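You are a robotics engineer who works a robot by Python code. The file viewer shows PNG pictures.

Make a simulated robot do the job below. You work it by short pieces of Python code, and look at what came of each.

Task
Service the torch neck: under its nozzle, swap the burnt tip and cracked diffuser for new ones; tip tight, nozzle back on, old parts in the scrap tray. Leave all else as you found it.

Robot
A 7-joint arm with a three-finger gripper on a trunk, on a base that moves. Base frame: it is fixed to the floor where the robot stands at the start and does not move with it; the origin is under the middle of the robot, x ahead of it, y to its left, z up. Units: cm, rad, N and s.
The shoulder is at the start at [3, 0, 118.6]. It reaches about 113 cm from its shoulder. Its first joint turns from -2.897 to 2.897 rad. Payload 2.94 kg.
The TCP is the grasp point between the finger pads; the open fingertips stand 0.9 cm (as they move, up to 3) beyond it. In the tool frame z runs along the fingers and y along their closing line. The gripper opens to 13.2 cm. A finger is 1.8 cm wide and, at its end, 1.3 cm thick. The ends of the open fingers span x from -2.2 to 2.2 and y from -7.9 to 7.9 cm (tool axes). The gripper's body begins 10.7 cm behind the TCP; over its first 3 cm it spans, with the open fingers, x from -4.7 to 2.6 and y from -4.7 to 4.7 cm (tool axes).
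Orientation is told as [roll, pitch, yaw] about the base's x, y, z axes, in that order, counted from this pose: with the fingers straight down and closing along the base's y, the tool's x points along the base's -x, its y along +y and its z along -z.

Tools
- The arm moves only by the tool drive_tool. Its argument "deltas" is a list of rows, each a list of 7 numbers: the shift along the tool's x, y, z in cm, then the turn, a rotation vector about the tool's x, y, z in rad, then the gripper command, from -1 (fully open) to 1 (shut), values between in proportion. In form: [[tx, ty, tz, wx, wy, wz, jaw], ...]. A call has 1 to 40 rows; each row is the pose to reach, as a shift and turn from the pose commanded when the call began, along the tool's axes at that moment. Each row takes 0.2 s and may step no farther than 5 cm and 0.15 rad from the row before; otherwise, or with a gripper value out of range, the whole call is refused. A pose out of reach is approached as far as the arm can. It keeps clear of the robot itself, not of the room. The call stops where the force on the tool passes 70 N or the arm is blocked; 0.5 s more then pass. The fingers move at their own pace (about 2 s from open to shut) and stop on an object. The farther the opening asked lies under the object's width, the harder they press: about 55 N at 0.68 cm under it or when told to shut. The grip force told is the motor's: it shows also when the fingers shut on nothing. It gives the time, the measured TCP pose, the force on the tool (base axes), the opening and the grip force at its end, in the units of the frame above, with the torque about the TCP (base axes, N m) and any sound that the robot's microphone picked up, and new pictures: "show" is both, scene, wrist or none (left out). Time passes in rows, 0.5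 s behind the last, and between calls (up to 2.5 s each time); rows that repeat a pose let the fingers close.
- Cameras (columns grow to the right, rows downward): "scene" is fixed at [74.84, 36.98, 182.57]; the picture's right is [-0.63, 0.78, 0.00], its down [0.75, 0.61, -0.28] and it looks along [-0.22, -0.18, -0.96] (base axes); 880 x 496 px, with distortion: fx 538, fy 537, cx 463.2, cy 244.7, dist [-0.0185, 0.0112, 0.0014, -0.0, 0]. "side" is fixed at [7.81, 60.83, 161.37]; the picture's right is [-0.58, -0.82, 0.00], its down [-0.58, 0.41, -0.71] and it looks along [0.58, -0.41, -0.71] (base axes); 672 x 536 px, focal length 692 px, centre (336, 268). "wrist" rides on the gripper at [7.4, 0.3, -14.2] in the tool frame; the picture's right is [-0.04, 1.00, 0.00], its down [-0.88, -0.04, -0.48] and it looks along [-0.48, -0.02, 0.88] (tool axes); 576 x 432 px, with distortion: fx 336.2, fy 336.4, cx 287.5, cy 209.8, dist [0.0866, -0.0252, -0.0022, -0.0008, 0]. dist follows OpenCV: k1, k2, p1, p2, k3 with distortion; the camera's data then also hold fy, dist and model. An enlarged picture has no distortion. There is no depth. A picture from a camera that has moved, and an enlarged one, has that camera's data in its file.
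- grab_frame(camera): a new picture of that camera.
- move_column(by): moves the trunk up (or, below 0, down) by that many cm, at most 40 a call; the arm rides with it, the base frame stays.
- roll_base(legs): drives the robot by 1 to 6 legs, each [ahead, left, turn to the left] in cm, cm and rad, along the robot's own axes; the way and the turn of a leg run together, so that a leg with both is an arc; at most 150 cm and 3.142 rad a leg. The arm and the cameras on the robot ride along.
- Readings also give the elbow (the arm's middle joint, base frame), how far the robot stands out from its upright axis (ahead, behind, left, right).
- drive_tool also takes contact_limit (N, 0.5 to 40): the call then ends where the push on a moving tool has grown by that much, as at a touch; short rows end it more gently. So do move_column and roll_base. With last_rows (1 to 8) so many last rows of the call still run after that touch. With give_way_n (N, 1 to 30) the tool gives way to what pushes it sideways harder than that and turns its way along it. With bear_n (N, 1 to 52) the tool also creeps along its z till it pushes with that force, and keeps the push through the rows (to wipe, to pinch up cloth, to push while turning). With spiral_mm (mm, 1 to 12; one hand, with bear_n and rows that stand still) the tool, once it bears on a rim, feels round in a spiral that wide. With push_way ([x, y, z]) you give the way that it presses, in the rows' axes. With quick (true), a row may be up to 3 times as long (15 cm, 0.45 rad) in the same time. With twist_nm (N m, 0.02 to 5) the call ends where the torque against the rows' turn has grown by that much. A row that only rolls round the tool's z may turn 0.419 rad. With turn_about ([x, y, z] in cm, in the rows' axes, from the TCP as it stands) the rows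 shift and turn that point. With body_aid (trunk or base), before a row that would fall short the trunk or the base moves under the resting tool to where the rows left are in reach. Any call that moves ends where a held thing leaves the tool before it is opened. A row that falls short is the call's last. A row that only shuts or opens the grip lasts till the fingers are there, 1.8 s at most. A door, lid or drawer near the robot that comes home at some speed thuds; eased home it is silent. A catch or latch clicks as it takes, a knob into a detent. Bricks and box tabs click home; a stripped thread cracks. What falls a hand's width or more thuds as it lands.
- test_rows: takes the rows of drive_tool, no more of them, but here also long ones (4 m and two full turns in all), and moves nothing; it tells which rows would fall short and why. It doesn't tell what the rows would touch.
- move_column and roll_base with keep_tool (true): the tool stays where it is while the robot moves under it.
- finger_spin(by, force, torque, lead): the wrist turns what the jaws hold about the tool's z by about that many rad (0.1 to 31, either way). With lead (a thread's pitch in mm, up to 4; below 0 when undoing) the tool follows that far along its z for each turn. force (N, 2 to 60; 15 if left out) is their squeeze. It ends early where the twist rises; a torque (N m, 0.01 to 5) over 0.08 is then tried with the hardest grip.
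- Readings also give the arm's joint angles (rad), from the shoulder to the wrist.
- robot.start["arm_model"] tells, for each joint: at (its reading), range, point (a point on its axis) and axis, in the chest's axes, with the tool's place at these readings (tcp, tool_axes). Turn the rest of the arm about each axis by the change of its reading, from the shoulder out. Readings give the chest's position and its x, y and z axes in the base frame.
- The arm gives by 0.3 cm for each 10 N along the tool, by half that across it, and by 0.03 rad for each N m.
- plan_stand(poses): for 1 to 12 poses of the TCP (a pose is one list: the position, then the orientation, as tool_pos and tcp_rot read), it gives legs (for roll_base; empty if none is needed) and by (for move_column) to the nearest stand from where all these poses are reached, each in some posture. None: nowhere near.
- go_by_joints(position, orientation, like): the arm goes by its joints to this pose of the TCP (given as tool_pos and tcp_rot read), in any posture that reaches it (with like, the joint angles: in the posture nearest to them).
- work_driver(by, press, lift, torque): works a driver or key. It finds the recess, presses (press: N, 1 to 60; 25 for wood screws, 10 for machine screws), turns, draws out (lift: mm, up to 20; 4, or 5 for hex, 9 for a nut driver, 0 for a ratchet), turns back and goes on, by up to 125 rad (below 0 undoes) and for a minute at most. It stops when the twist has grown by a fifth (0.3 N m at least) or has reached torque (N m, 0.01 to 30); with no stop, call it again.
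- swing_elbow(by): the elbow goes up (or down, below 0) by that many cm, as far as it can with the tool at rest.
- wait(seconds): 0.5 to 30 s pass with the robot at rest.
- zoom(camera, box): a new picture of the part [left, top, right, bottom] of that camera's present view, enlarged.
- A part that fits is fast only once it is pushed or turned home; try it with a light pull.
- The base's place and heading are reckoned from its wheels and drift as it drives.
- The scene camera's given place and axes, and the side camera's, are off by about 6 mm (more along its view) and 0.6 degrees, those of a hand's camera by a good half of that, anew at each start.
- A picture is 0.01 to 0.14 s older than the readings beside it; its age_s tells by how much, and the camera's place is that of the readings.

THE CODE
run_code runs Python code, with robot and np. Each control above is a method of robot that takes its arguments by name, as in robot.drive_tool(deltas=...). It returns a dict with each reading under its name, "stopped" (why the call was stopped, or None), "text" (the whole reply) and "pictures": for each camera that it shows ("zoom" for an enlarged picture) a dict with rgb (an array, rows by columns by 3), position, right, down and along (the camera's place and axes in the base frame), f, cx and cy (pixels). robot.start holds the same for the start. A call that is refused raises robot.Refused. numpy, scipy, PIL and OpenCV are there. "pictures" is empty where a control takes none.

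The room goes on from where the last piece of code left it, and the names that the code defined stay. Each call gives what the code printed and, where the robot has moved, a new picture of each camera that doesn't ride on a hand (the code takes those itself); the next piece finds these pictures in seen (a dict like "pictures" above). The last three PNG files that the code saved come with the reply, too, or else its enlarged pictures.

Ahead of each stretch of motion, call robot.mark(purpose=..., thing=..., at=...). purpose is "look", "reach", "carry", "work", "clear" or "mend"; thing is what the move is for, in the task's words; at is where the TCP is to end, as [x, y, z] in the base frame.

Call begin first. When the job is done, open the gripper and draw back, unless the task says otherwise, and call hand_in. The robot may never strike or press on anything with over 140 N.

Request:
begin()

```text
The code runs in /workdir/runs/start0.
time: 0.0
tool_pos: [49.14, -8.06, 116.97]
tcp_rot: [-0.001, 0.002, -0.001]
contact_force: [0.2, -0.2, -0.4]
moment: [0.0, -0.01, 0.0]
gripper_width: 13.19
gripper_force: 0.0
joint angles: [0.176, -0.065, 0.342, 1.82, 0.0, 1.04, -0.176]
elbow: [11.34, -1.24, 161.39]
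trunk travel left (down, up): [-25.0, 29.0]
robot x, y, heading: [0.52, -0.06, -0.004]
stands out: [54.7, 27.0, 27.3, 27.0]
chest position: [0.46, 0.05, 118.52]
chest axes: [[1.0, 0.0, -0.0033], [0.0, 1.0, -0.0005], [0.0033, 0.0005, 1.0]]
at 0 s; pictures: scene, side
```

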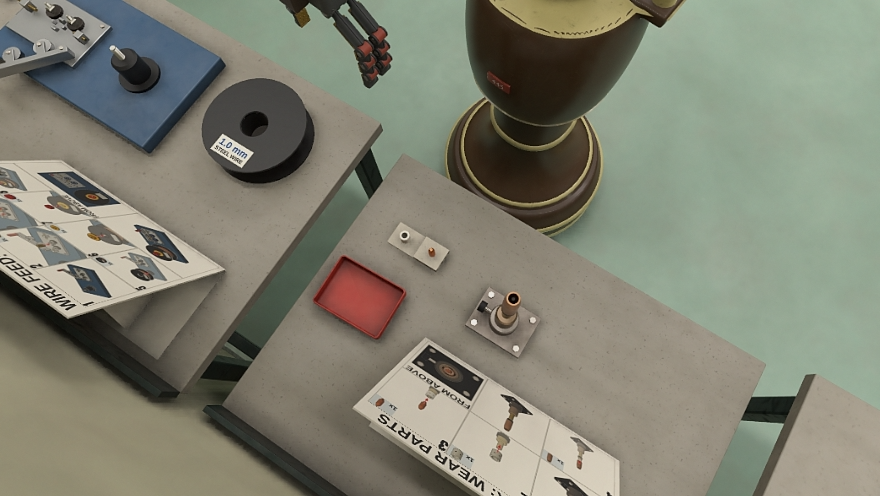

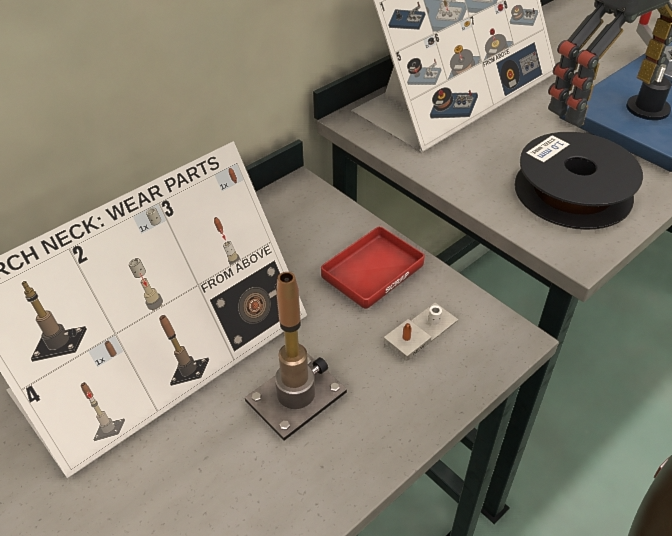

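```python
print({k:v for k,v in robot.start.items() if k not in('pictures','text')})
for k,v in robot.start['pictures'].items(): print(k,{a:b for a,b in v.items() if a!='rgb'})
z1=robot.zoom(camera='side',box=[0,130,320,490])
z2=robot.zoom(camera='side',box=[230,260,370,450])
z3=robot.zoom(camera='side',box=[370,285,470,370])
```

```text
{'stopped': None, 'time': 0.0, 'tool_pos': [49.14, -8.06, 116.97], 'tcp_rot': [-0.001, 0.002, -0.001], 'contact_force': [0.2, -0.2, -0.4], 'moment': [0.0, -0.01, 0.0], 'gripper_width': 13.19, 'gripper_force': 0.0, 'joint angles': [0.176, -0.065, 0.342, 1.82, 0.0, 1.04, -0.176], 'elbow': [11.34, -1.24, 161.39], 'trunk travel left (down, up)': [-25.0, 29.0], 'robot x, y, heading': [0.52, -0.06, -0.004], 'stands out': [54.7, 27.0, 27.3, 27.0], 'chest position': [0.46, 0.05, 118.52], 'chest axes': [[1.0, 0.0, -0.0033], [0.0, 1.0, -0.0005], [0.0033, 0.0005, 1.0]], 'arm_model': {'at': [0.17593, -0.0644, 0.34191, 1.82125, 0.00035, 1.04074, -0.17628], 'range': [[-2.86234, 2.86234], [-1.46608, 2.05949], [-0.45379, 1.65806], [0.03491, 2.56563], [-2.86234, 2.86234], [-2.00713, 2.00713], [-3.00197, 3.00197]], 'point': [[2.67, -0.05, -17.68], [2.61, -0.06, 0.12], [1.12, 0.19, 22.43], [11.02, -1.6, 42.82], [24.32, -3.96, 39.8], [48.25, -8.2, 25.74], [48.28, -8.2, 18.74]], 'axis': [[0.0033, 0.0005, -1.0], [0.1751, 0.9846, 0.001], [0.1751, 0.9846, 0.001], [0.1751, 0.9846, 0.001], [0.8522, -0.151, -0.501], [0.1753, 0.9845, 0.0014], [0.0055, 0.0004, -1.0]], 'slides': [False, False, False, False, False, False, False], 'tcp': [48.39, -8.19, -1.06], 'tool_axes': [[-1.0, 0.0, -0.0055], [0.0, 1.0, 0.0004], [0.0055, 0.0004, -1.0]]}}
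scene {'position': array([ 74.84,  36.98, 182.57]), 'right': array([-0.6307,  0.776 ,  0.    ]), 'down': array([ 0.7453,  0.6058, -0.2784]), 'along': array([-0.2161, -0.1756, -0.9605]), 'f': 538.0, 'cx': 463.2, 'cy': 244.7, 'fy': 537.0, 'dist': array([-0.0185,  0.0112,  0.0014, -0.    ,  0.    ]), 'model': 'radial', 'age_s': 0.032}
wrist {'position': array([ 41.81,  -7.78, 131.01]), 'right': array([ 0.0442,  0.9991, -0.0013]), 'down': array([ 0.8794, -0.0383,  0.4745]), 'along': array([ 0.4741, -0.0221, -0.8802]), 'f': 336.2, 'cx': 287.5, 'cy': 209.8, 'fy': 336.4, 'dist': array([ 0.0866, -0.0252, -0.0022, -0.0008,  0.    ]), 'model': 'radial', 'age_s': 0.051}
side {'position': array([  7.81,  60.83, 161.37]), 'right': array([-0.5752, -0.818 ,  0.    ]), 'down': array([-0.5789,  0.407 , -0.7066]), 'along': array([ 0.578 , -0.4064, -0.7076]), 'f': 692.1, 'cx': 336.0, 'cy': 268.0, 'age_s': 0.029}
at 0 s; pictures: 002_zoom.png, 003_zoom.png, 004_zoom.png
```

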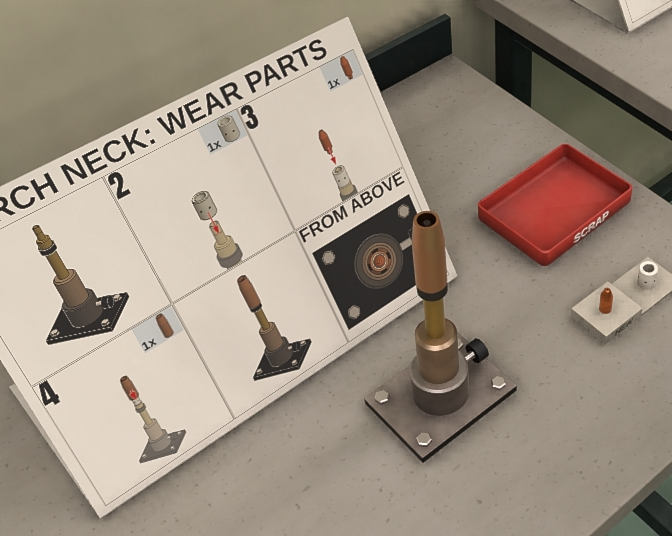

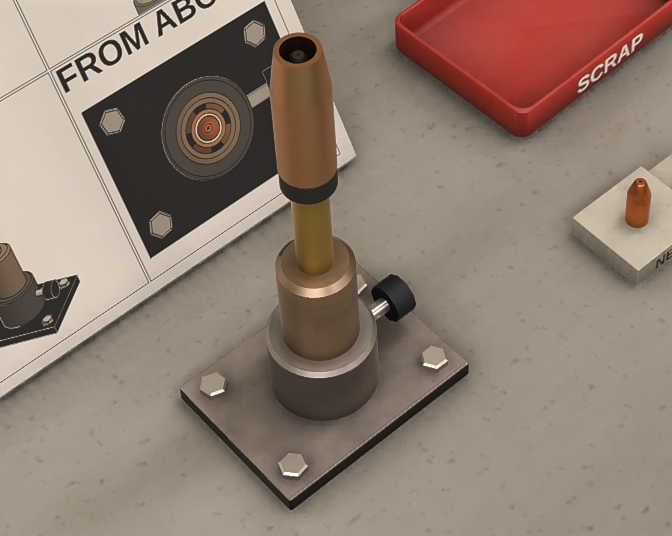

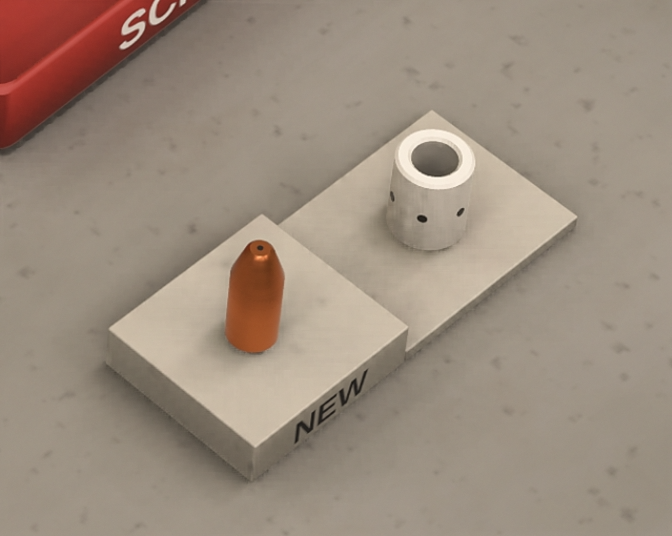

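```python
a=robot.zoom(camera='side',box=[0,265,120,365])
b=robot.zoom(camera='side',box=[100,200,200,320])
c=robot.zoom(camera='side',box=[175,160,275,275])
```

```text
at 0 s; pictures: 005_zoom.png, 006_zoom.png, 007_zoom.png
```

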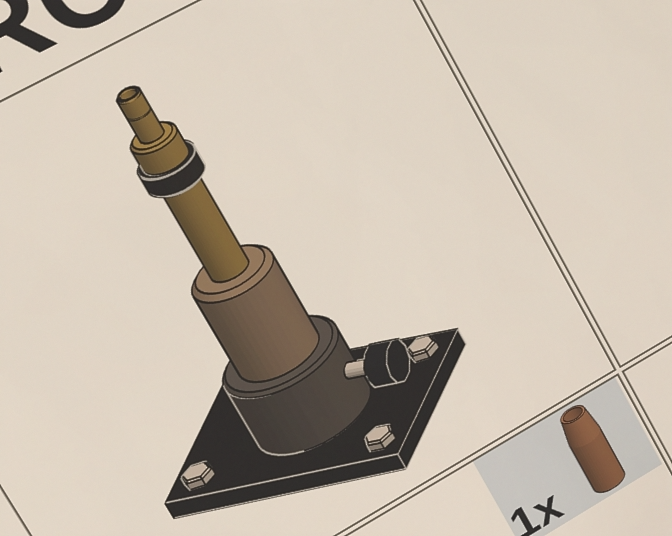

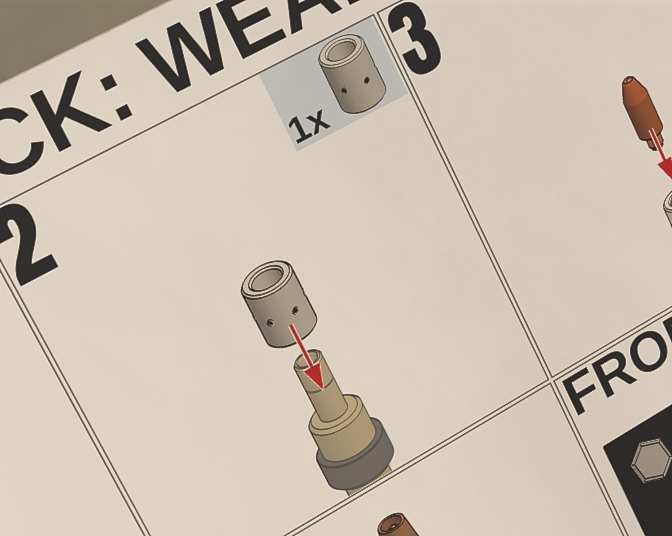

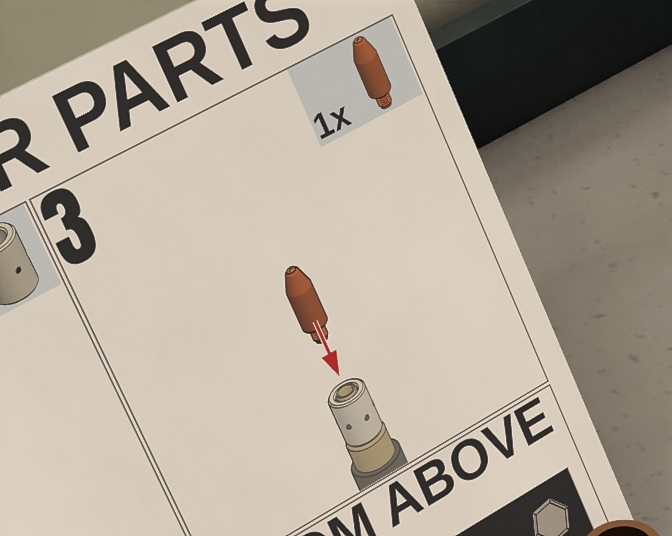

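```python
s1=robot.zoom(camera='scene',box=[440,275,570,365])
s2=robot.zoom(camera='scene',box=[370,210,470,280])
s3=robot.zoom(camera='scene',box=[340,330,640,496])
```

```text
at 0 s; pictures: 008_zoom.png, 009_zoom.png, 010_zoom.png
```

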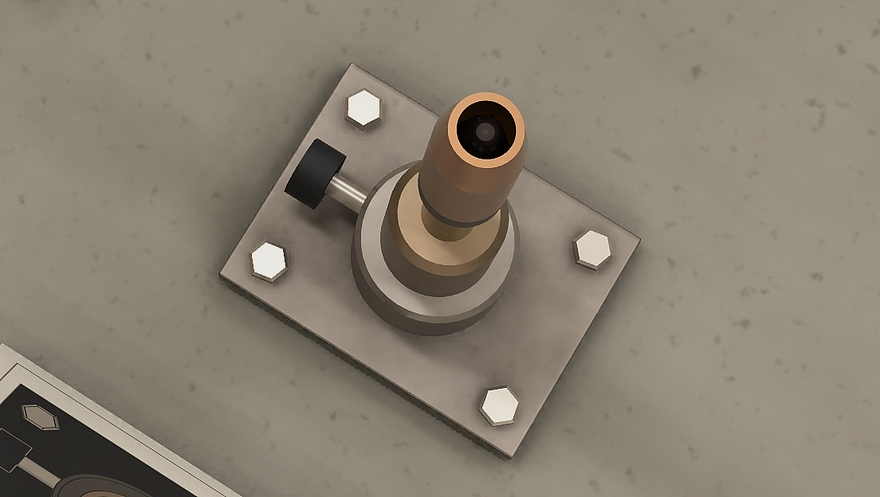

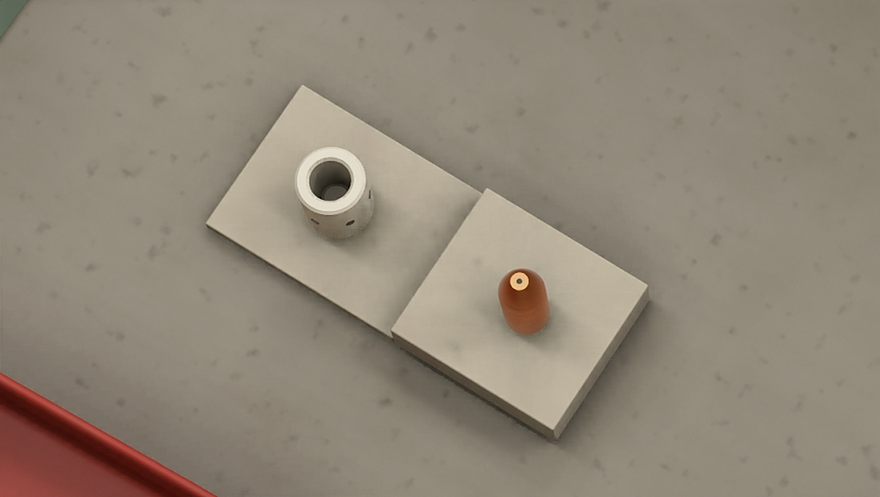

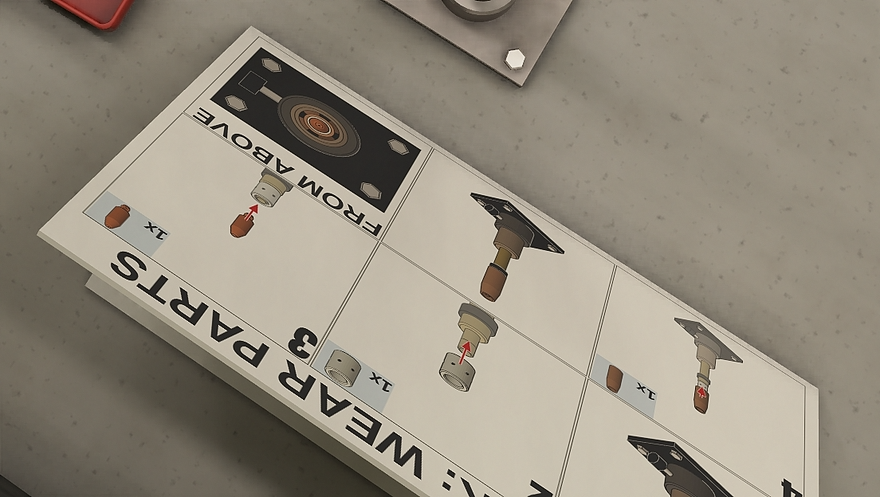

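```python
import cv2
from PIL import Image
from scipy.spatial.transform import Rotation as Rot
def cam(r): 
    p=r['pictures']; return p['zoom'] if 'zoom' in p else list(p.values())[0]
def ray(c,u,v):
    fy=c.get('fy',c['f'])
    if c.get('dist') is not None and np.any(np.array(c['dist'])!=0):
        K=np.array([[c['f'],0,c['cx']],[0,fy,c['cy']],[0,0,1.]])
        x,y=cv2.undistortPoints(np.array([[[u,v]]],float),K,np.array(c['dist'],float))[0,0]
    else: x,y=(u-c['cx'])/c['f'],(v-c['cy'])/fy
    d=np.array(c['along'])+x*np.array(c['right'])+y*np.array(c['down'])
    return np.array(c['position'],float),d/np.linalg.norm(d)
def proj(c,P):
    q=np.array(P,float)-c['position']
    M=np.array([c['right'],c['down'],c['along']]).T
    x,y,z=np.linalg.solve(M,q); x/=z;y/=z
    if c.get('dist') is not None:
        k1,k2,p1,p2,k3=c['dist']; r2=x*x+y*y; k=1+k1*r2+k2*r2*r2+k3*r2**3
        x,y=x*k+2*p1*x*y+p2*(r2+2*x*x), y*k+p1*(r2+2*y*y)+2*p2*x*y
    return np.array([c['cx']+c['f']*x,c['cy']+c.get('fy',c['f'])*y])
def tri(*obs):
    A=np.zeros((3,3));b=np.zeros(3);R=[]
    for c,u,v in obs:
        o,d=ray(c,u,v);M=np.eye(3)-np.outer(d,d);A+=M;b+=M@o;R.append((o,M))
    P=np.linalg.solve(A,b)
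    return np.round(P,2),[round(float(np.linalg.norm(M@(P-o))),2) for o,M in R]
def onz(c,u,v,z):
    o,d=ray(c,u,v);return np.round(o+d*(z-o[2])/d[2],2)
print({a:b for a,b in cam(z2).items() if a!='rgb'})
print({a:b for a,b in cam(s1).items() if a!='rgb'})
Z2,Z3,S1,S2=cam(z2),cam(z3),cam(s1),cam(s2)
pairs={'noz top':((Z2,298,49),(S1,487,130)),
'bolt a':((Z2,433,356),(S1,364,106)),
'bolt b':((Z2,293,464),(S1,593,248)),
'bolt c':((Z2,213,383),(S1,500,405)),
'plate a':((Z2,468,364),(S1,351,63)),
'plate b':((Z2,291,502),(S1,641,239)),
'plate c':((Z2,180,391),(S1,511,456)),
'tip top':((Z3,260,247),(S2,519.5,281)),
'dif top':((Z3,435,157),(S2,331,180)),
'blk1':((Z3,254,447),(S2,648,286)),
'blk2':((Z3,108,329),(S2,555,431)),
'blk3':((Z3,262,214),(S2,391,331)),
'blk4':((Z3,408,326),(S2,486,188)),
'blk5':((Z3,577,215),(S2,302,85)),
'blk6':((Z3,432,110),(S2,206,224)),
}
for k,v in pairs.items(): print(k,*tri(*v))
sc,sd=robot.start['pictures']['scene'],robot.start['pictures']['side']
print('table corner',tri((sc,403,154),(sd,559,342)))
print('table2 corner',tri((sc,382,126),(sd,585,291)))
for a,b in [((344,256),(425,259)),((406,290),(365,300)),((378,338),(320,266)),((313,301),(380,226))]:
    print('tray',tri((sc,*a),(sd,*b)))
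print('card',tri((sc,353,406),(sd,234,142)),tri((sc,426,338),(sd,307,316)))
Image.fromarray(robot.start['pictures']['wrist']['rgb']).save('w.png')
```

```text
{'position': array([  7.81,  60.83, 161.37]), 'right': array([-0.5752, -0.818 ,  0.    ]), 'down': array([-0.5789,  0.407 , -0.7066]), 'along': array([ 0.578 , -0.4064, -0.7076]), 'f': 1952.4, 'cx': 437.6, 'cy': 22.6, 'age_s': 0.029}
{'position': array([ 74.84,  36.98, 182.57]), 'right': array([-0.6307,  0.776 ,  0.    ]), 'down': array([ 0.7453,  0.6058, -0.2784]), 'along': array([-0.2161, -0.1756, -0.9605]), 'f': 2964.8, 'cx': 209.5, 'cy': -167.3, 'age_s': 0.032}
noz top [ 58.35  33.09 102.24] [0.5, 0.5]
bolt a [55.69 28.13 79.13] [0.58, 0.58]
bolt b [54.55 37.36 78.98] [0.67, 0.67]
bolt c [60.9  38.13 78.93] [0.67, 0.67]
plate a [54.63 26.73 78.51] [0.6, 0.6]
plate b [53.12 38.44 78.47] [0.71, 0.71]
plate c [61.94 39.51 78.14] [0.66, 0.66]
tip top [56.69 13.95 82.23] [0.53, 0.53]
dif top [57.47  7.59 80.57] [0.52, 0.52]
blk1 [53.94 16.12 79.07] [0.55, 0.55]
blk2 [58.8  16.73 79.01] [0.59, 0.59]
blk3 [59.49 11.32 78.99] [0.56, 0.56]
blk4 [54.62 10.73 79.09] [0.53, 0.53]
blk5 [55.42  4.38 78.18] [0.53, 0.53]
blk6 [60.29  4.94 78.04] [0.55, 0.55]
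table corner (array([43.32, -5.51, 77.63]), [0.57, 0.57])
table2 corner (array([43.99, -9.16, 86.36]), [0.42, 0.42])
tray (array([68.11,  0.61, 79.18]), [0.56, 0.56])
tray (array([65.69, 15.04, 80.23]), [0.44, 0.44])
tray (array([75.96, 16.86, 80.46]), [0.6, 0.6])
tray (array([78.57,  2.27, 79.91]), [0.61, 0.61])
card (array([ 85.15,  25.01, 103.15]), [0.38, 0.38]) (array([70.11, 23.47, 77.75]), [0.67, 0.67])
at 0 s; pictures: w.png
```

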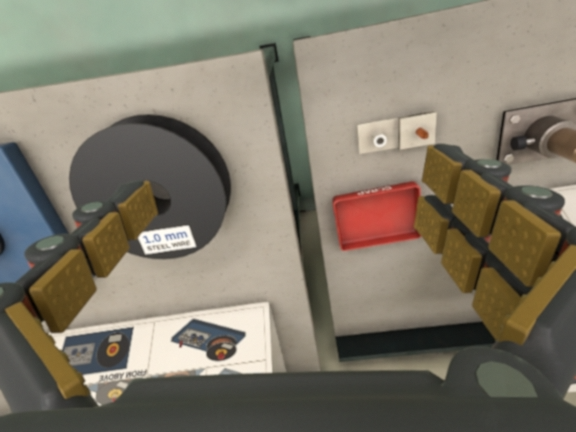

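```python
w0a=robot.zoom(camera='wrist',box=[340,90,460,180])
w0b=robot.zoom(camera='wrist',box=[456,90,576,180])
g0=robot.zoom(camera='side',box=[520,0,672,135])
```

```text
at 0 s; pictures: 011_zoom.png, 012_zoom.png, 013_zoom.png
```

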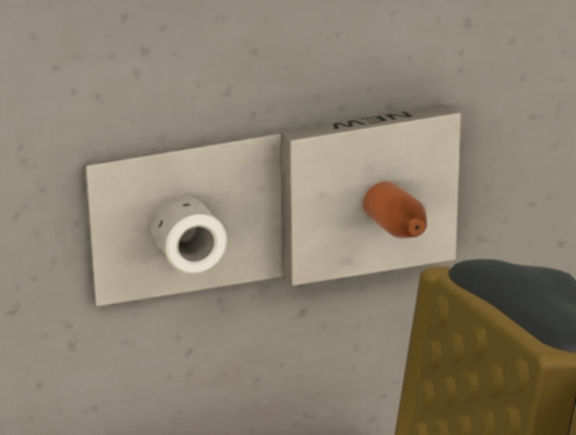

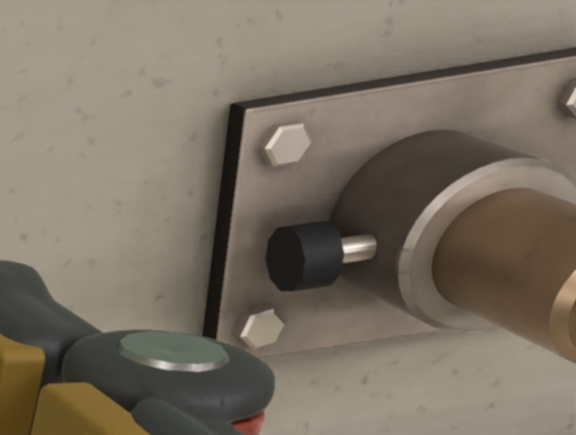

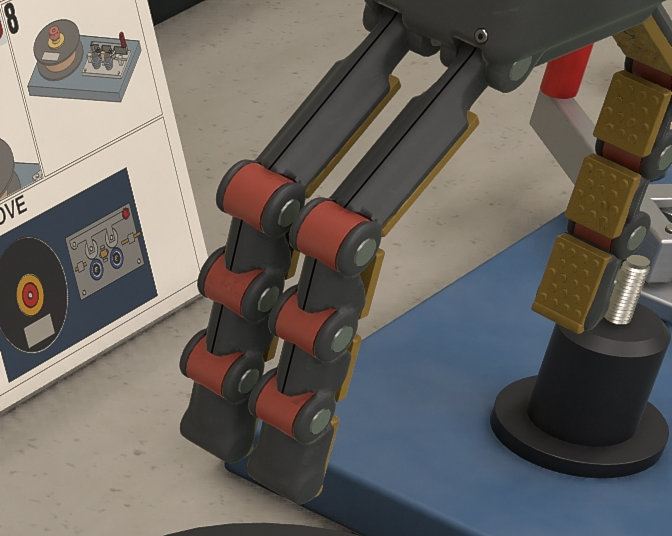

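```python
g1=robot.zoom(camera='scene',box=[260,0,420,100])
w0c=robot.zoom(camera='wrist',box=[320,120,576,340])
w0d=robot.zoom(camera='wrist',box=[0,150,240,340])
```

```text
at 0 s; pictures: 014_zoom.png, 015_zoom.png, 016_zoom.png
```

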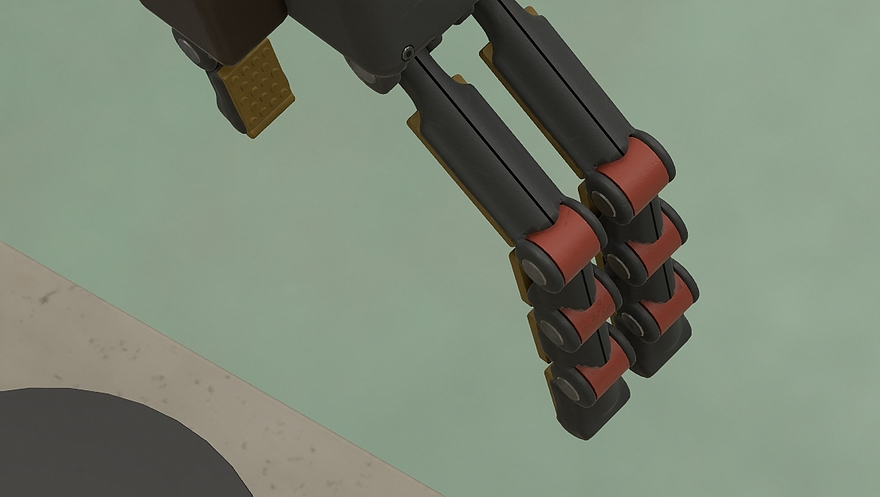

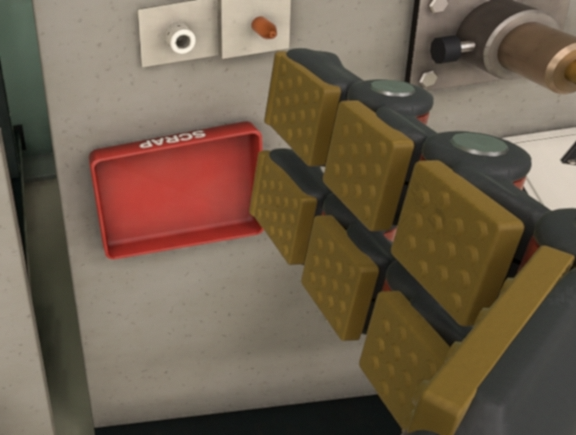

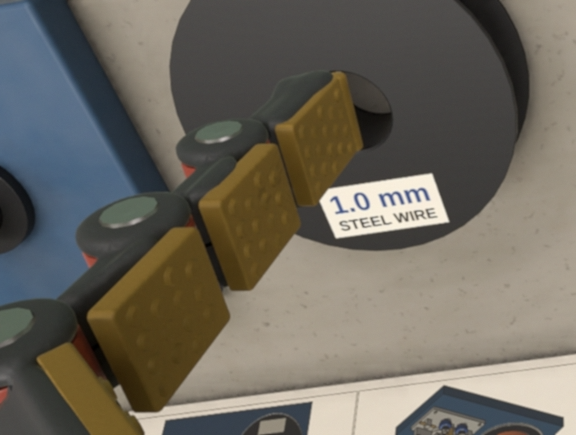

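```python
from scipy.optimize import least_squares
OBS=[]  # (point, camname, camdict, u, v, sigma_px)
def add(name,cn,c,u,v,s=1.5): OBS.append((name,cn,{k:w for k,w in c.items() if k!='rgb'},u,v,s))
for k,(p,q) in pairs.items():
    add(k,'side',*p); add(k,'scene',*q)
W=cam(w0a)
for k,(u,v) in {'dif top':(196,243),'tip top':(417,227),'blk5':(86,166),'blk6':(96,305),'blk4':(290,140),'blk1':(461,112),'blk3':(293,285)}.items(): add(k,'wrist',W,u,v)
W=cam(w0b)
for k,(u,v) in {'bolt a':(289,143),'plate a':(245,108),'bolt d':(264,328)}.items(): add(k,'wrist',W,u,v)
add('bolt d','scene',S1,268,261)
add('th1','scene',cam(g1),254,138,3);add('th2','scene',cam(g1),295,99,3)
add('th1','side',cam(g0),531,308,3);add('th2','side',cam(g0),581,333,3)
add('th2','wrist',cam(w0d),343,72,3);add('th1','wrist',cam(w0d),363,147,3)
ws=robot.start['pictures']['wrist']
add('tc','scene',sc,403,154,1);add('tc','side',sd,559,342,1);add('tc','wrist',ws,293,40,1)
CN=['scene','side','wrist']
CAL={n:np.zeros(6) for n in CN}
def fix(c,cn,d=None):
    d=CAL[cn] if d is None else d
    M=np.array([c['right'],c['down'],c['along']]).T
    U,_,Vt=np.linalg.svd(M);M=U@Vt
    M2=M@Rot.from_rotvec(d[3:]).as_matrix()
    o=dict(c);o['position']=np.array(c['position'])+M@d[:3];o['right'],o['down'],o['along']=M2.T
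    return o
PT={}
LEVEL=[['bolt a','bolt b','bolt c','bolt d'],['plate a','plate b','plate c'],['blk1','blk2','blk3','blk4'],['blk5','blk6']]
def bundle(verbose=True):
    names=sorted({o[0] for o in OBS if sum(1 for p in OBS if p[0]==o[0])>1})
    x0=np.concatenate([CAL[n] for n in CN]+[tri(*[(fix(o[2],o[1]),o[3],o[4]) for o in OBS if o[0]==n])[0] for n in names])
    sig={'scene':[.5,.5,.9,.008,.008,.008],'side':[.5,.5,.9,.008,.008,.008],'wrist':[.25,.25,.4,.004,.004,.004]}
    def res(x):
        r=[x[6*i:6*i+6]/sig[n] for i,n in enumerate(CN)]
        P={n:x[18+3*i:21+3*i] for i,n in enumerate(names)}
        for n,cn,c,u,v,s in OBS:
            if n in P:
                i=CN.index(cn); r.append((proj(fix(c,cn,x[6*i:6*i+6]),P[n])-[u,v])/s)
        for g in LEVEL:
            z=np.array([P[n][2] for n in g if n in P]); r.append((z-z.mean())/0.02)
        return np.concatenate(r)
    s=least_squares(res,x0,loss='soft_l1',f_scale=2)
    C=np.linalg.inv(s.jac.T@s.jac);sd_=np.sqrt(np.diag(C))
    for i,n in enumerate(CN):
        CAL[n]=s.x[6*i:6*i+6]
        if verbose: print(n,np.round(CAL[n],4),np.round(sd_[6*i:6*i+6],4))
    for i,n in enumerate(names):
        PT[n]=s.x[18+3*i:21+3*i]
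        e=[np.round(proj(fix(o[2],o[1]),PT[n])-[o[3],o[4]],1).tolist() for o in OBS if o[0]==n]
        if verbose: print(n,np.round(PT[n],2),np.round(sd_[18+3*i:21+3*i],2),e)
np.set_printoptions(suppress=True,linewidth=200)
bundle()
```

```text
scene [-0.213   0.0834  0.8139 -0.0026 -0.0119  0.0022] [0.3687 0.3711 0.565  0.0042 0.0039 0.0038]
side [-0.052   0.3372 -0.1805 -0.0034 -0.0043  0.0078] [0.3464 0.3822 0.6395 0.0041 0.0039 0.0032]
wrist [-0.0105  0.0613 -0.2381  0.0017  0.0019  0.0002] [0.2386 0.2292 0.3732 0.0032 0.0038 0.0032]
blk1 [54.88 15.18 76.34] [0.36 0.32 0.71] [[0.1, -0.2], [0.2, 0.0], [0.0, 0.1]]
blk2 [59.83 15.82 76.34] [0.38 0.32 0.71] [[-0.5, 0.5], [-0.6, -0.5]]
blk3 [60.54 10.3  76.34] [0.39 0.31 0.71] [[-0.8, -0.4], [-0.1, -0.2], [-0.4, -0.9]]
blk4 [55.56  9.66 76.34] [0.36 0.31 0.71] [[0.3, -0.1], [0.2, 0.0], [0.2, 0.3]]
blk5 [56.38  3.13 75.33] [0.37 0.31 0.74] [[-0.1, 0.3], [-0.3, 0.1], [-0.1, -0.2]]
blk6 [61.34  3.75 75.33] [0.4  0.31 0.74] [[-0.5, -0.5], [0.2, -0.4], [-0.0, -0.3]]
bolt a [56.68 27.43 76.39] [0.37 0.37 0.7 ] [[1.6, 0.6], [-0.4, 0.7], [0.4, 0.2]]
bolt b [55.53 36.91 76.39] [0.37 0.42 0.7 ] [[-0.0, -0.4], [0.2, -0.1]]
bolt c [61.98 37.71 76.39] [0.4  0.43 0.7 ] [[0.4, 0.3], [-0.1, 0.3]]
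bolt d [63.14 28.25 76.39] [0.4  0.38 0.7 ] [[-0.2, 0.5], [0.6, -0.3]]
dif top [58.46  6.44 77.88] [0.37 0.3  0.7 ] [[0.3, 0.3], [-0.5, 0.0], [0.6, 0.2]]
noz top [ 59.21  32.61 100.57] [0.33 0.35 0.48] [[-0.5, 0.1], [-0.2, -0.3]]
plate a [55.6  26.04 75.78] [0.37 0.36 0.71] [[0.1, 0.3], [0.2, 0.4], [-0.4, -0.1]]
plate b [54.08 38.03 75.78] [0.37 0.43 0.71] [[-0.7, 0.3], [-0.3, -0.4]]
plate c [63.03 39.12 75.77] [0.41 0.44 0.71] [[0.8, -1.5], [1.0, 0.3]]
tc [43.84 -7.03 74.63] [0.35 0.34 0.79] [[0.5, -1.0], [0.1, 0.5], [-0.0, 0.9]]
th1 [ 49.93 -14.81 115.94] [0.3  0.31 0.44] [[0.6, 1.3], [1.4, -0.4], [-0.1, 0.5]]
th2 [ 48.12 -14.87 115.87] [0.29 0.32 0.45] [[1.0, 0.4], [-0.2, -0.0], [-0.7, 0.4]]
tip top [57.66 12.98 79.65] [0.36 0.31 0.67] [[0.2, -0.1], [-0.4, 0.3], [0.3, -0.4]]
at 0 s; pictures: none, as the robot has not moved
```

```python
R0=np.diag([-1.,1,-1])
def Rof(rpy): return Rot.from_euler('xyz',rpy).as_matrix()@R0
def jaw(w): return float(np.clip(1-2*w/13.2,-1,1))
ST={'p':np.array(robot.start['tool_pos']),'R':Rof(robot.start['tcp_rot']),'w':13.2,'r':robot.start}
LOG=[]
def rep(r):
    ST['r']=r;LOG.append({k:v for k,v in r.items() if k!='pictures'})
    keep=[l for l in r['text'].split('\n') if not l.startswith(('elbow','trunk','robot x','stands','chest'))]
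    print(' | '.join(keep))
def sync(r):
    ST['p']=np.array(r['tool_pos']);ST['R']=Rof(r['tcp_rot'])
def rows_of(poses):
    out=[]
    for p,R,w in poses:
        out.append([*map(float,ST['R'].T@(np.array(p)-ST['p'])),*map(float,Rot.from_matrix(ST['R'].T@R).as_rotvec()),jaw(w)])
    return out
def run(poses,**kw):
    r=robot.drive_tool(deltas=rows_of(poses),**kw)
    ST['w']=poses[-1][2]
    if r['stopped'] or any(k in kw for k in('bear_n','give_way_n')): sync(r)
    else: ST['p'],ST['R']=np.array(poses[-1][0],float),poses[-1][1]
    rep(r);return r
def path(pts,yaw=None,w=None,vmax=4.0,amax=1.3,rad=3.0,wspan=(0,0.7),rspan=(0,1),rpy=None):
    # smooth way through pts (corners rounded); vmax in cm a row
    P=[ST['p'].copy()]+[np.array(p,float) for p in pts]
    D=[P[0]]
    for i in range(1,len(P)-1):
        a,b=P[i]-P[i-1],P[i+1]-P[i];la,lb=np.linalg.norm(a),np.linalg.norm(b)
        q=min(rad,la*(0.95 if i==1 else .5),lb*(0.95 if i==len(P)-2 else .5))
        A,B=P[i]-a/la*q,P[i]+b/lb*q
        for t in np.linspace(0,1,15): D.append((1-t)**2*A+2*t*(1-t)*P[i]+t*t*B)
    D.append(P[-1]);D=np.array(D)
    s=np.r_[0,np.cumsum(np.linalg.norm(np.diff(D,axis=0),axis=1))];L=s[-1]
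    R1=Rof(rpy) if rpy is not None else (ST['R'] if yaw is None else Rof([0,0,yaw]))
    rv=Rot.from_matrix(ST['R'].T@R1).as_rotvec()
    n=int(np.ceil(max(1.5*L/vmax,np.sqrt(6*L/amax),1.5*np.linalg.norm(rv)/0.13/(rspan[1]-rspan[0]),2)))
    w1=ST['w'] if w is None else w
    out=[]
    for k in range(1,n+1):
        t=k/n;f=3*t*t-2*t**3
        p=np.array([np.interp(f*L,s,D[:,j]) for j in range(3)])
        fr=np.clip((f-rspan[0])/(rspan[1]-rspan[0]),0,1);fw=np.clip((t-wspan[0])/(wspan[1]-wspan[0]),0,1)
        out.append((p,ST['R']@Rot.from_rotvec(rv*fr).as_matrix(),ST['w']+(w1-ST['w'])*fw))
    return out
def go(pts,yaw=None,w=None,vmax=4.0,amax=1.3,rad=3.0,wspan=(0,0.7),rspan=(0,1),rpy=None,**kw):
    return run(path(pts,yaw,w,vmax,amax,rad,wspan,rspan,rpy),**kw)
robot.mark(purpose='reach',thing='nozzle',at=[59.2,32.6,99.0])
r=go([[59.2,32.6,112],[59.2,32.6,107.5]],yaw=-0.5,w=5.0,rad=6,show='wrist')
w1=r['pictures']['wrist'];Image.fromarray(w1['rgb']).save('w.png')
```

```text
time: 4.7 | tool_pos: [59.0, 32.46, 107.75] | tcp_rot: [-0.003, -0.004, -0.498] | contact_force: [0.1, -0.4, 0.5] | moment: [-0.02, -0.02, 0.01] | gripper_width: 5.05 | gripper_force: 0.2 | joint angles: [-0.527, 0.4, 0.332, 1.391, -0.005, 1.016, 1.026] | joints allow a turn about the tool's z of: [1.92, -4.014]
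at 5 s; pictures: scene, side, w.png
```

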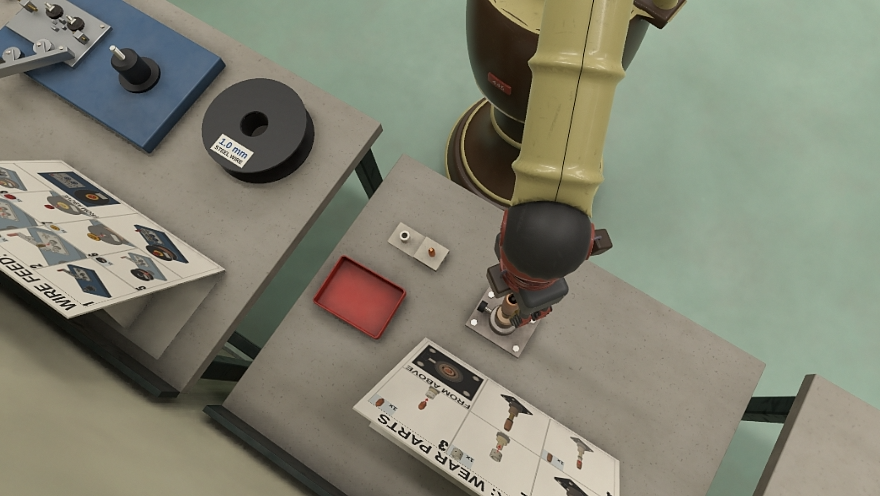

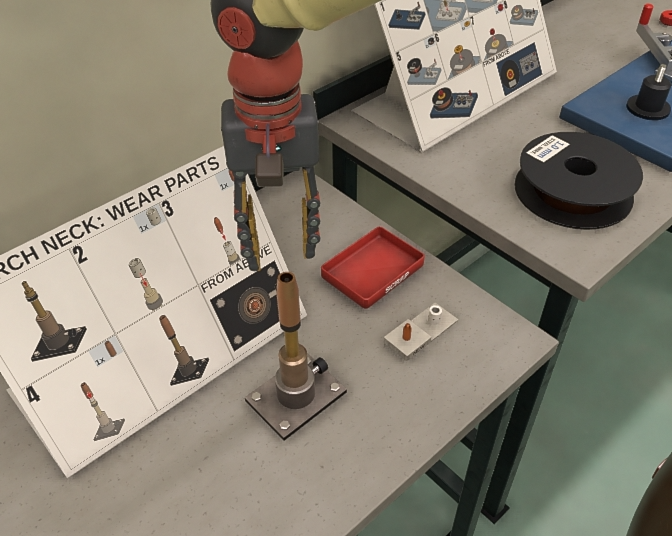

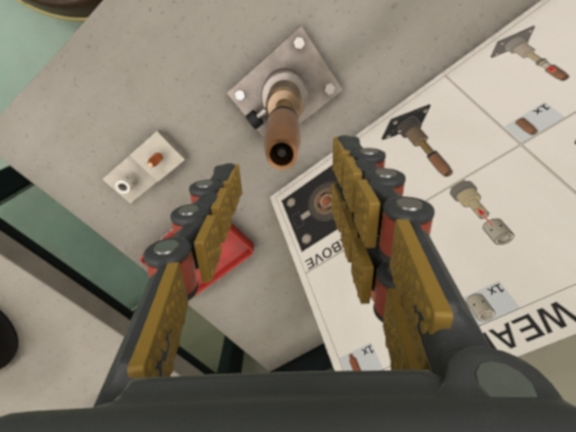

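```python
w1a=robot.zoom(camera='wrist',box=[185,20,385,175])
w1b=robot.zoom(camera='wrist',box=[90,125,200,208])
g2=robot.zoom(camera='side',box=[220,190,345,300])
print(w1a['text']);print({a:b for a,b in cam(w1a).items() if a!='rgb'});print({a:b for a,b in w1.items() if a!='rgb'})
print(r['text'])
```

```text
2.90 times; it has an f, cx and cy of its own
{'position': array([ 52.53,  36.29, 121.92]), 'right': array([ 0.5148,  0.8573, -0.0012]), 'down': array([ 0.7526, -0.4514,  0.4794]), 'along': array([ 0.4105, -0.2477, -0.8776]), 'f': 973.9, 'cx': 294.8, 'cy': 534.7, 'age_s': 0.022}
{'position': array([ 52.53,  36.29, 121.92]), 'right': array([ 0.5148,  0.8573, -0.0012]), 'down': array([ 0.7526, -0.4514,  0.4794]), 'along': array([ 0.4105, -0.2477, -0.8776]), 'f': 336.2, 'cx': 287.5, 'cy': 209.8, 'fy': 336.4, 'dist': array([ 0.0866, -0.0252, -0.0022, -0.0008,  0.    ]), 'model': 'radial', 'age_s': 0.022}
time: 4.7
tool_pos: [59.0, 32.46, 107.75]
tcp_rot: [-0.003, -0.004, -0.498]
contact_force: [0.1, -0.4, 0.5]
moment: [-0.02, -0.02, 0.01]
gripper_width: 5.05
gripper_force: 0.2
joint angles: [-0.527, 0.4, 0.332, 1.391, -0.005, 1.016, 1.026]
elbow: [26.13, 13.27, 153.09]
joints allow a turn about the tool's z of: [1.92, -4.014]
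trunk travel left (down, up): [-25.0, 29.0]
robot x, y, heading: [0.52, -0.06, -0.004]
stands out: [65.3, 27.0, 38.7, 27.0]
chest position: [0.61, 0.4, 118.44]
chest axes: [[1.0, 0.0, -0.0045], [0.0, 1.0, -0.0033], [0.0045, 0.0033, 1.0]]
at 5 s; pictures: 019_zoom.png, 020_zoom.png, 021_zoom.png
```

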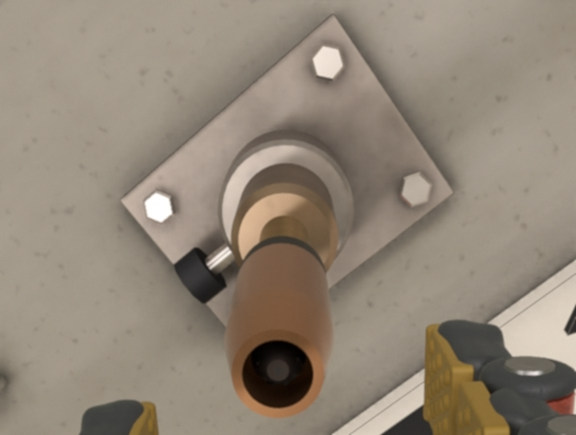

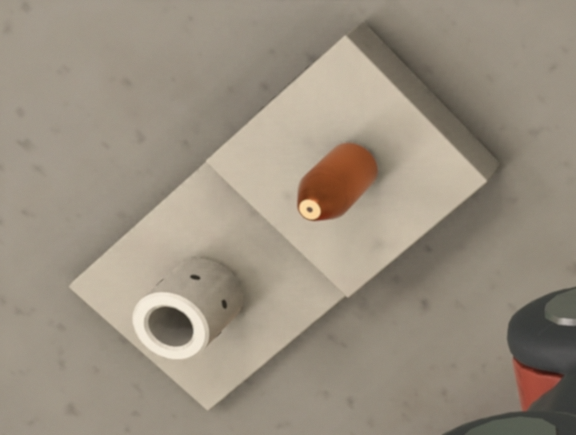

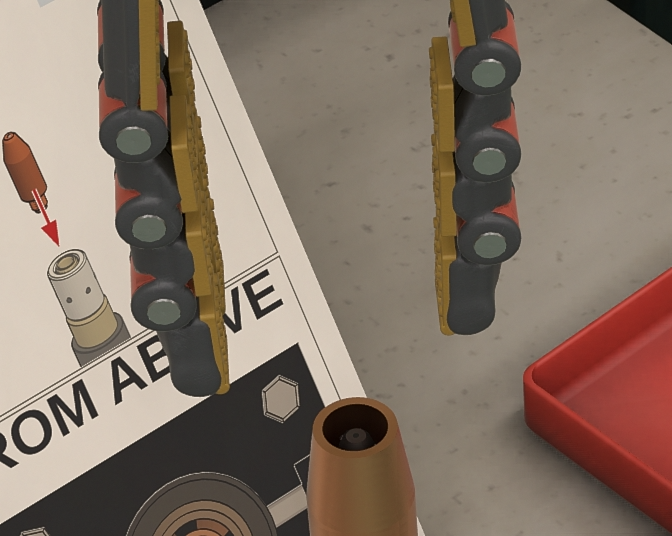

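```python
W=cam(w1a)
for k,(u,v) in {'bolt a':(158.5,206.5),'bolt b':(327.5,62.5),'bolt c':(416,189),'plate a':(121,201),'plate b':(335,14),'plate c':(453,192),'noz top':(277.5,374.5),'old top':(278,370)}.items(): add(k,'wrist',W,u,v,1)
W=cam(w1b)
for k,(u,v) in {'dif top':(169.5,326),'tip top':(309.5,209.5),'blk5':(69,286),'blk6':(208,410),'blk4':(207,161),'blk1':(346,36),'blk2':(487,180),'blk3':(347,297)}.items(): add(k,'wrist',W,u,v,1)
add('noz top','side',cam(g2),355.5,427.5,1);add('old top','side',cam(g2),356,435.5,1);add('old top','scene',S1,485.5,131.5,1)
VIEW={}
def vkey(c): return tuple(np.round(c['position'],2))+tuple(np.round(c['right'],3))
CAMT=np.array([7.4,0.3,-14.2])
def fixv(c,cn,d=None,v=None):
    o=fix(c,cn,d)
    if cn=='wrist':
        v=VIEW.get(vkey(c),np.zeros(6)) if v is None else v
        tcp=o['position']+16.0*o['along'];Q=Rot.from_rotvec(v[3:]).as_matrix()
        o['position']=tcp+v[:3]+Q@(o['position']-tcp)
        for k in('right','down','along'): o[k]=Q@o[k]
    return o
PLUMB=[['noz top','old top']]
def bundle(verbose=True,show=None):
    names=sorted({o[0] for o in OBS if len({vkey(p[2]) for p in OBS if p[0]==o[0]})>1})
    vk=sorted({vkey(o[2]) for o in OBS if o[1]=='wrist'});nv=len(vk);b=18+6*nv
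    x0=np.concatenate([CAL[n] for n in CN]+[VIEW.get(k,np.zeros(6)) for k in vk]+[tri(*[(fixv(o[2],o[1]),o[3],o[4]) for o in OBS if o[0]==n])[0] for n in names])
    sig={'scene':[.5,.5,.9,.008,.008,.008],'side':[.5,.5,.9,.008,.008,.008],'wrist':[.25,.25,.4,.004,.004,.004]}
    def res(x):
        r=[x[6*i:6*i+6]/sig[n] for i,n in enumerate(CN)]
        V={k:x[18+6*i:24+6*i] for i,k in enumerate(vk)}
        r+=[v/[.04,.04,.04,.002,.002,.002] for v in V.values()]
        P={n:x[b+3*i:b+3+3*i] for i,n in enumerate(names)};cache={}
        for n,cn,c,u,v,s in OBS:
            if n in P:
                i=CN.index(cn);k=vkey(c)
                if k not in cache: cache[k]=fixv(c,cn,x[6*i:6*i+6],V.get(k))
                cc=dict(c);cc.update({q:cache[k][q] for q in('position','right','down','along')})
                r.append((proj(cc,P[n])-[u,v])/s)
        for g in LEVEL:
            z=np.array([P[n][2] for n in g if n in P]); r.append((z-z.mean())/0.02)
        ctr=(P['bolt a']+P['bolt b']+P['bolt c']+P['bolt d'])[:2]/4
        for n in PLUMB[0]:
            if n in P: r.append((P[n][:2]-ctr)/0.04)
        return np.concatenate(r)
    s=least_squares(res,x0,loss='soft_l1',f_scale=2,x_scale='jac',max_nfev=15)
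    C=np.linalg.inv(s.jac.T@s.jac);sd_=np.sqrt(np.diag(C))
    for i,n in enumerate(CN):
        CAL[n]=s.x[6*i:6*i+6]
        if verbose: print(n,np.round(CAL[n],4),np.round(sd_[6*i:6*i+6],4))
    for i,k in enumerate(vk):
        VIEW[k]=s.x[18+6*i:24+6*i]
        if verbose: print(np.array(k[:3]),np.round(VIEW[k],4))
    for i,n in enumerate(names):
        PT[n]=s.x[b+3*i:b+3+3*i]
        e=[np.round(proj(fixv(o[2],o[1]),PT[n])-[o[3],o[4]],1).tolist() for o in OBS if o[0]==n]
        if verbose and(show is None or n in show): print(n,np.round(PT[n],2),np.round(sd_[b+3*i:b+3+3*i],2),e)
bundle()
def intool(P,r): return np.round(Rof(r['tcp_rot']).T@(np.array(P)-r['tool_pos']),2)
for n in('th1','th2'): print(n,intool(PT[n],robot.start))
Wf=fixv(cam(w1a),'wrist');Gf=fix(cam(g2),'side')
for nm,a,b in [('finger near corner',(428,326),(229,393)),('thumb near corner',(155,403),(442,335))]:
    P,e=tri((Wf,*a),(Gf,*b));print(nm,P,e,intool(P,r))
```

```text
scene [-0.106  -0.0766  1.3565  0.0008 -0.0089 -0.0003] [0.2363 0.2405 0.3895 0.0018 0.0018 0.0027]
side [ 0.2197  0.1908  0.1473 -0.0048 -0.0044  0.0048] [0.298  0.3426 0.4736 0.0036 0.0021 0.0021]
wrist [ 0.3033  0.0491 -0.3237  0.0061  0.0034 -0.0015] [0.1997 0.2158 0.3508 0.0024 0.002  0.0024]
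[ 41.81  -7.78 131.01] [-0.0082  0.0012  0.0104  0.0019  0.0004  0.0006]
[ 52.53  36.29 121.92] [ 0.01    0.0009 -0.0071 -0.0009  0.0015 -0.    ]
blk1 [54.34 15.33 77.16] [0.23 0.2  0.39] [[0.3, -0.5], [-0.3, -0.0], [-0.1, 0.1], [0.2, -0.4]]
blk2 [59.23 15.97 77.17] [0.22 0.2  0.39] [[-0.1, -0.1], [-1.0, -0.9], [0.4, -0.4]]
blk3 [59.92 10.52 77.17] [0.22 0.19 0.39] [[-0.1, -0.6], [-0.3, -0.9], [-0.6, -0.8], [0.7, -0.2]]
blk4 [55.02  9.9  77.16] [0.23 0.2  0.39] [[-0.2, 0.3], [0.4, 0.5], [0.6, 0.2], [-0.6, 0.4]]
blk5 [55.83  3.44 76.17] [0.23 0.2  0.39] [[-0.3, 0.7], [-0.3, 0.3], [-0.1, -0.3], [-0.2, 0.2]]
blk6 [60.74  4.07 76.17] [0.22 0.19 0.39] [[-0.6, -0.5], [0.0, -0.3], [-0.1, 0.2], [-0.2, -0.3]]
bolt a [56.08 27.47 77.18] [0.23 0.21 0.4 ] [[1.3, 1.0], [-0.1, 0.9], [0.6, -0.3], [-0.2, 0.4]]
bolt b [54.92 36.82 77.18] [0.23 0.22 0.4 ] [[0.0, -0.0], [0.2, -0.4], [0.1, 0.0]]
bolt c [61.28 37.64 77.18] [0.22 0.21 0.4 ] [[0.1, 0.8], [0.8, 0.1], [-0.3, 0.5]]
bolt d [62.47 28.28 77.18] [0.21 0.2  0.4 ] [[-0.2, 0.5], [0.7, -0.6]]
dif top [57.89  6.72 78.68] [0.22 0.2  0.38] [[0.4, 0.6], [-0.5, -0.0], [0.7, 0.2], [0.0, 0.1]]
noz top [ 58.68  32.55 100.96] [0.22 0.2  0.33] [[-0.0, 0.9], [-0.6, -0.4], [0.4, 0.0], [0.0, -0.2]]
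old top [ 58.68  32.55 100.66] [0.22 0.2  0.33] [[0.1, 0.3], [0.2, 0.1], [0.1, 0.1]]
plate a [55.04 26.07 76.61] [0.23 0.21 0.4 ] [[0.0, 0.1], [-0.2, 0.5], [-0.5, 0.2], [-0.1, -0.5]]
plate b [53.52 37.95 76.61] [0.24 0.22 0.4 ] [[-1.7, 0.2], [-0.1, 0.5], [-0.9, -0.1]]
plate c [62.34 39.03 76.6 ] [0.22 0.22 0.4 ] [[0.4, -1.8], [1.3, 0.3], [-0.2, 0.1]]
tc [43.48 -6.61 75.55] [0.28 0.25 0.46] [[0.4, -0.9], [-0.0, 0.4], [-0.1, 0.7]]
th1 [ 49.66 -14.33 116.29] [0.24 0.21 0.34] [[1.3, 1.5], [0.7, -0.7], [-0.8, 0.3]]
th2 [ 47.88 -14.39 116.24] [0.24 0.22 0.35] [[1.5, 0.7], [-1.1, -0.7], [-1.4, -0.1]]
tip top [57.1  13.16 80.42] [0.22 0.2  0.38] [[0.3, -0.1], [-0.5, 0.3], [0.4, -0.5], [0.1, 0.0]]
th1 [-0.53 -6.27  0.68]
th2 [ 1.25 -6.33  0.74]
finger near corner [ 58.24  36.1  104.63] [0.01, 0.01] [2.42 2.84 3.1 ]
thumb near corner [ 56.9   30.97 104.69] [0.01, 0.01] [ 1.15 -2.3   3.06]
at 5 s; pictures: none, as the robot has not moved
```

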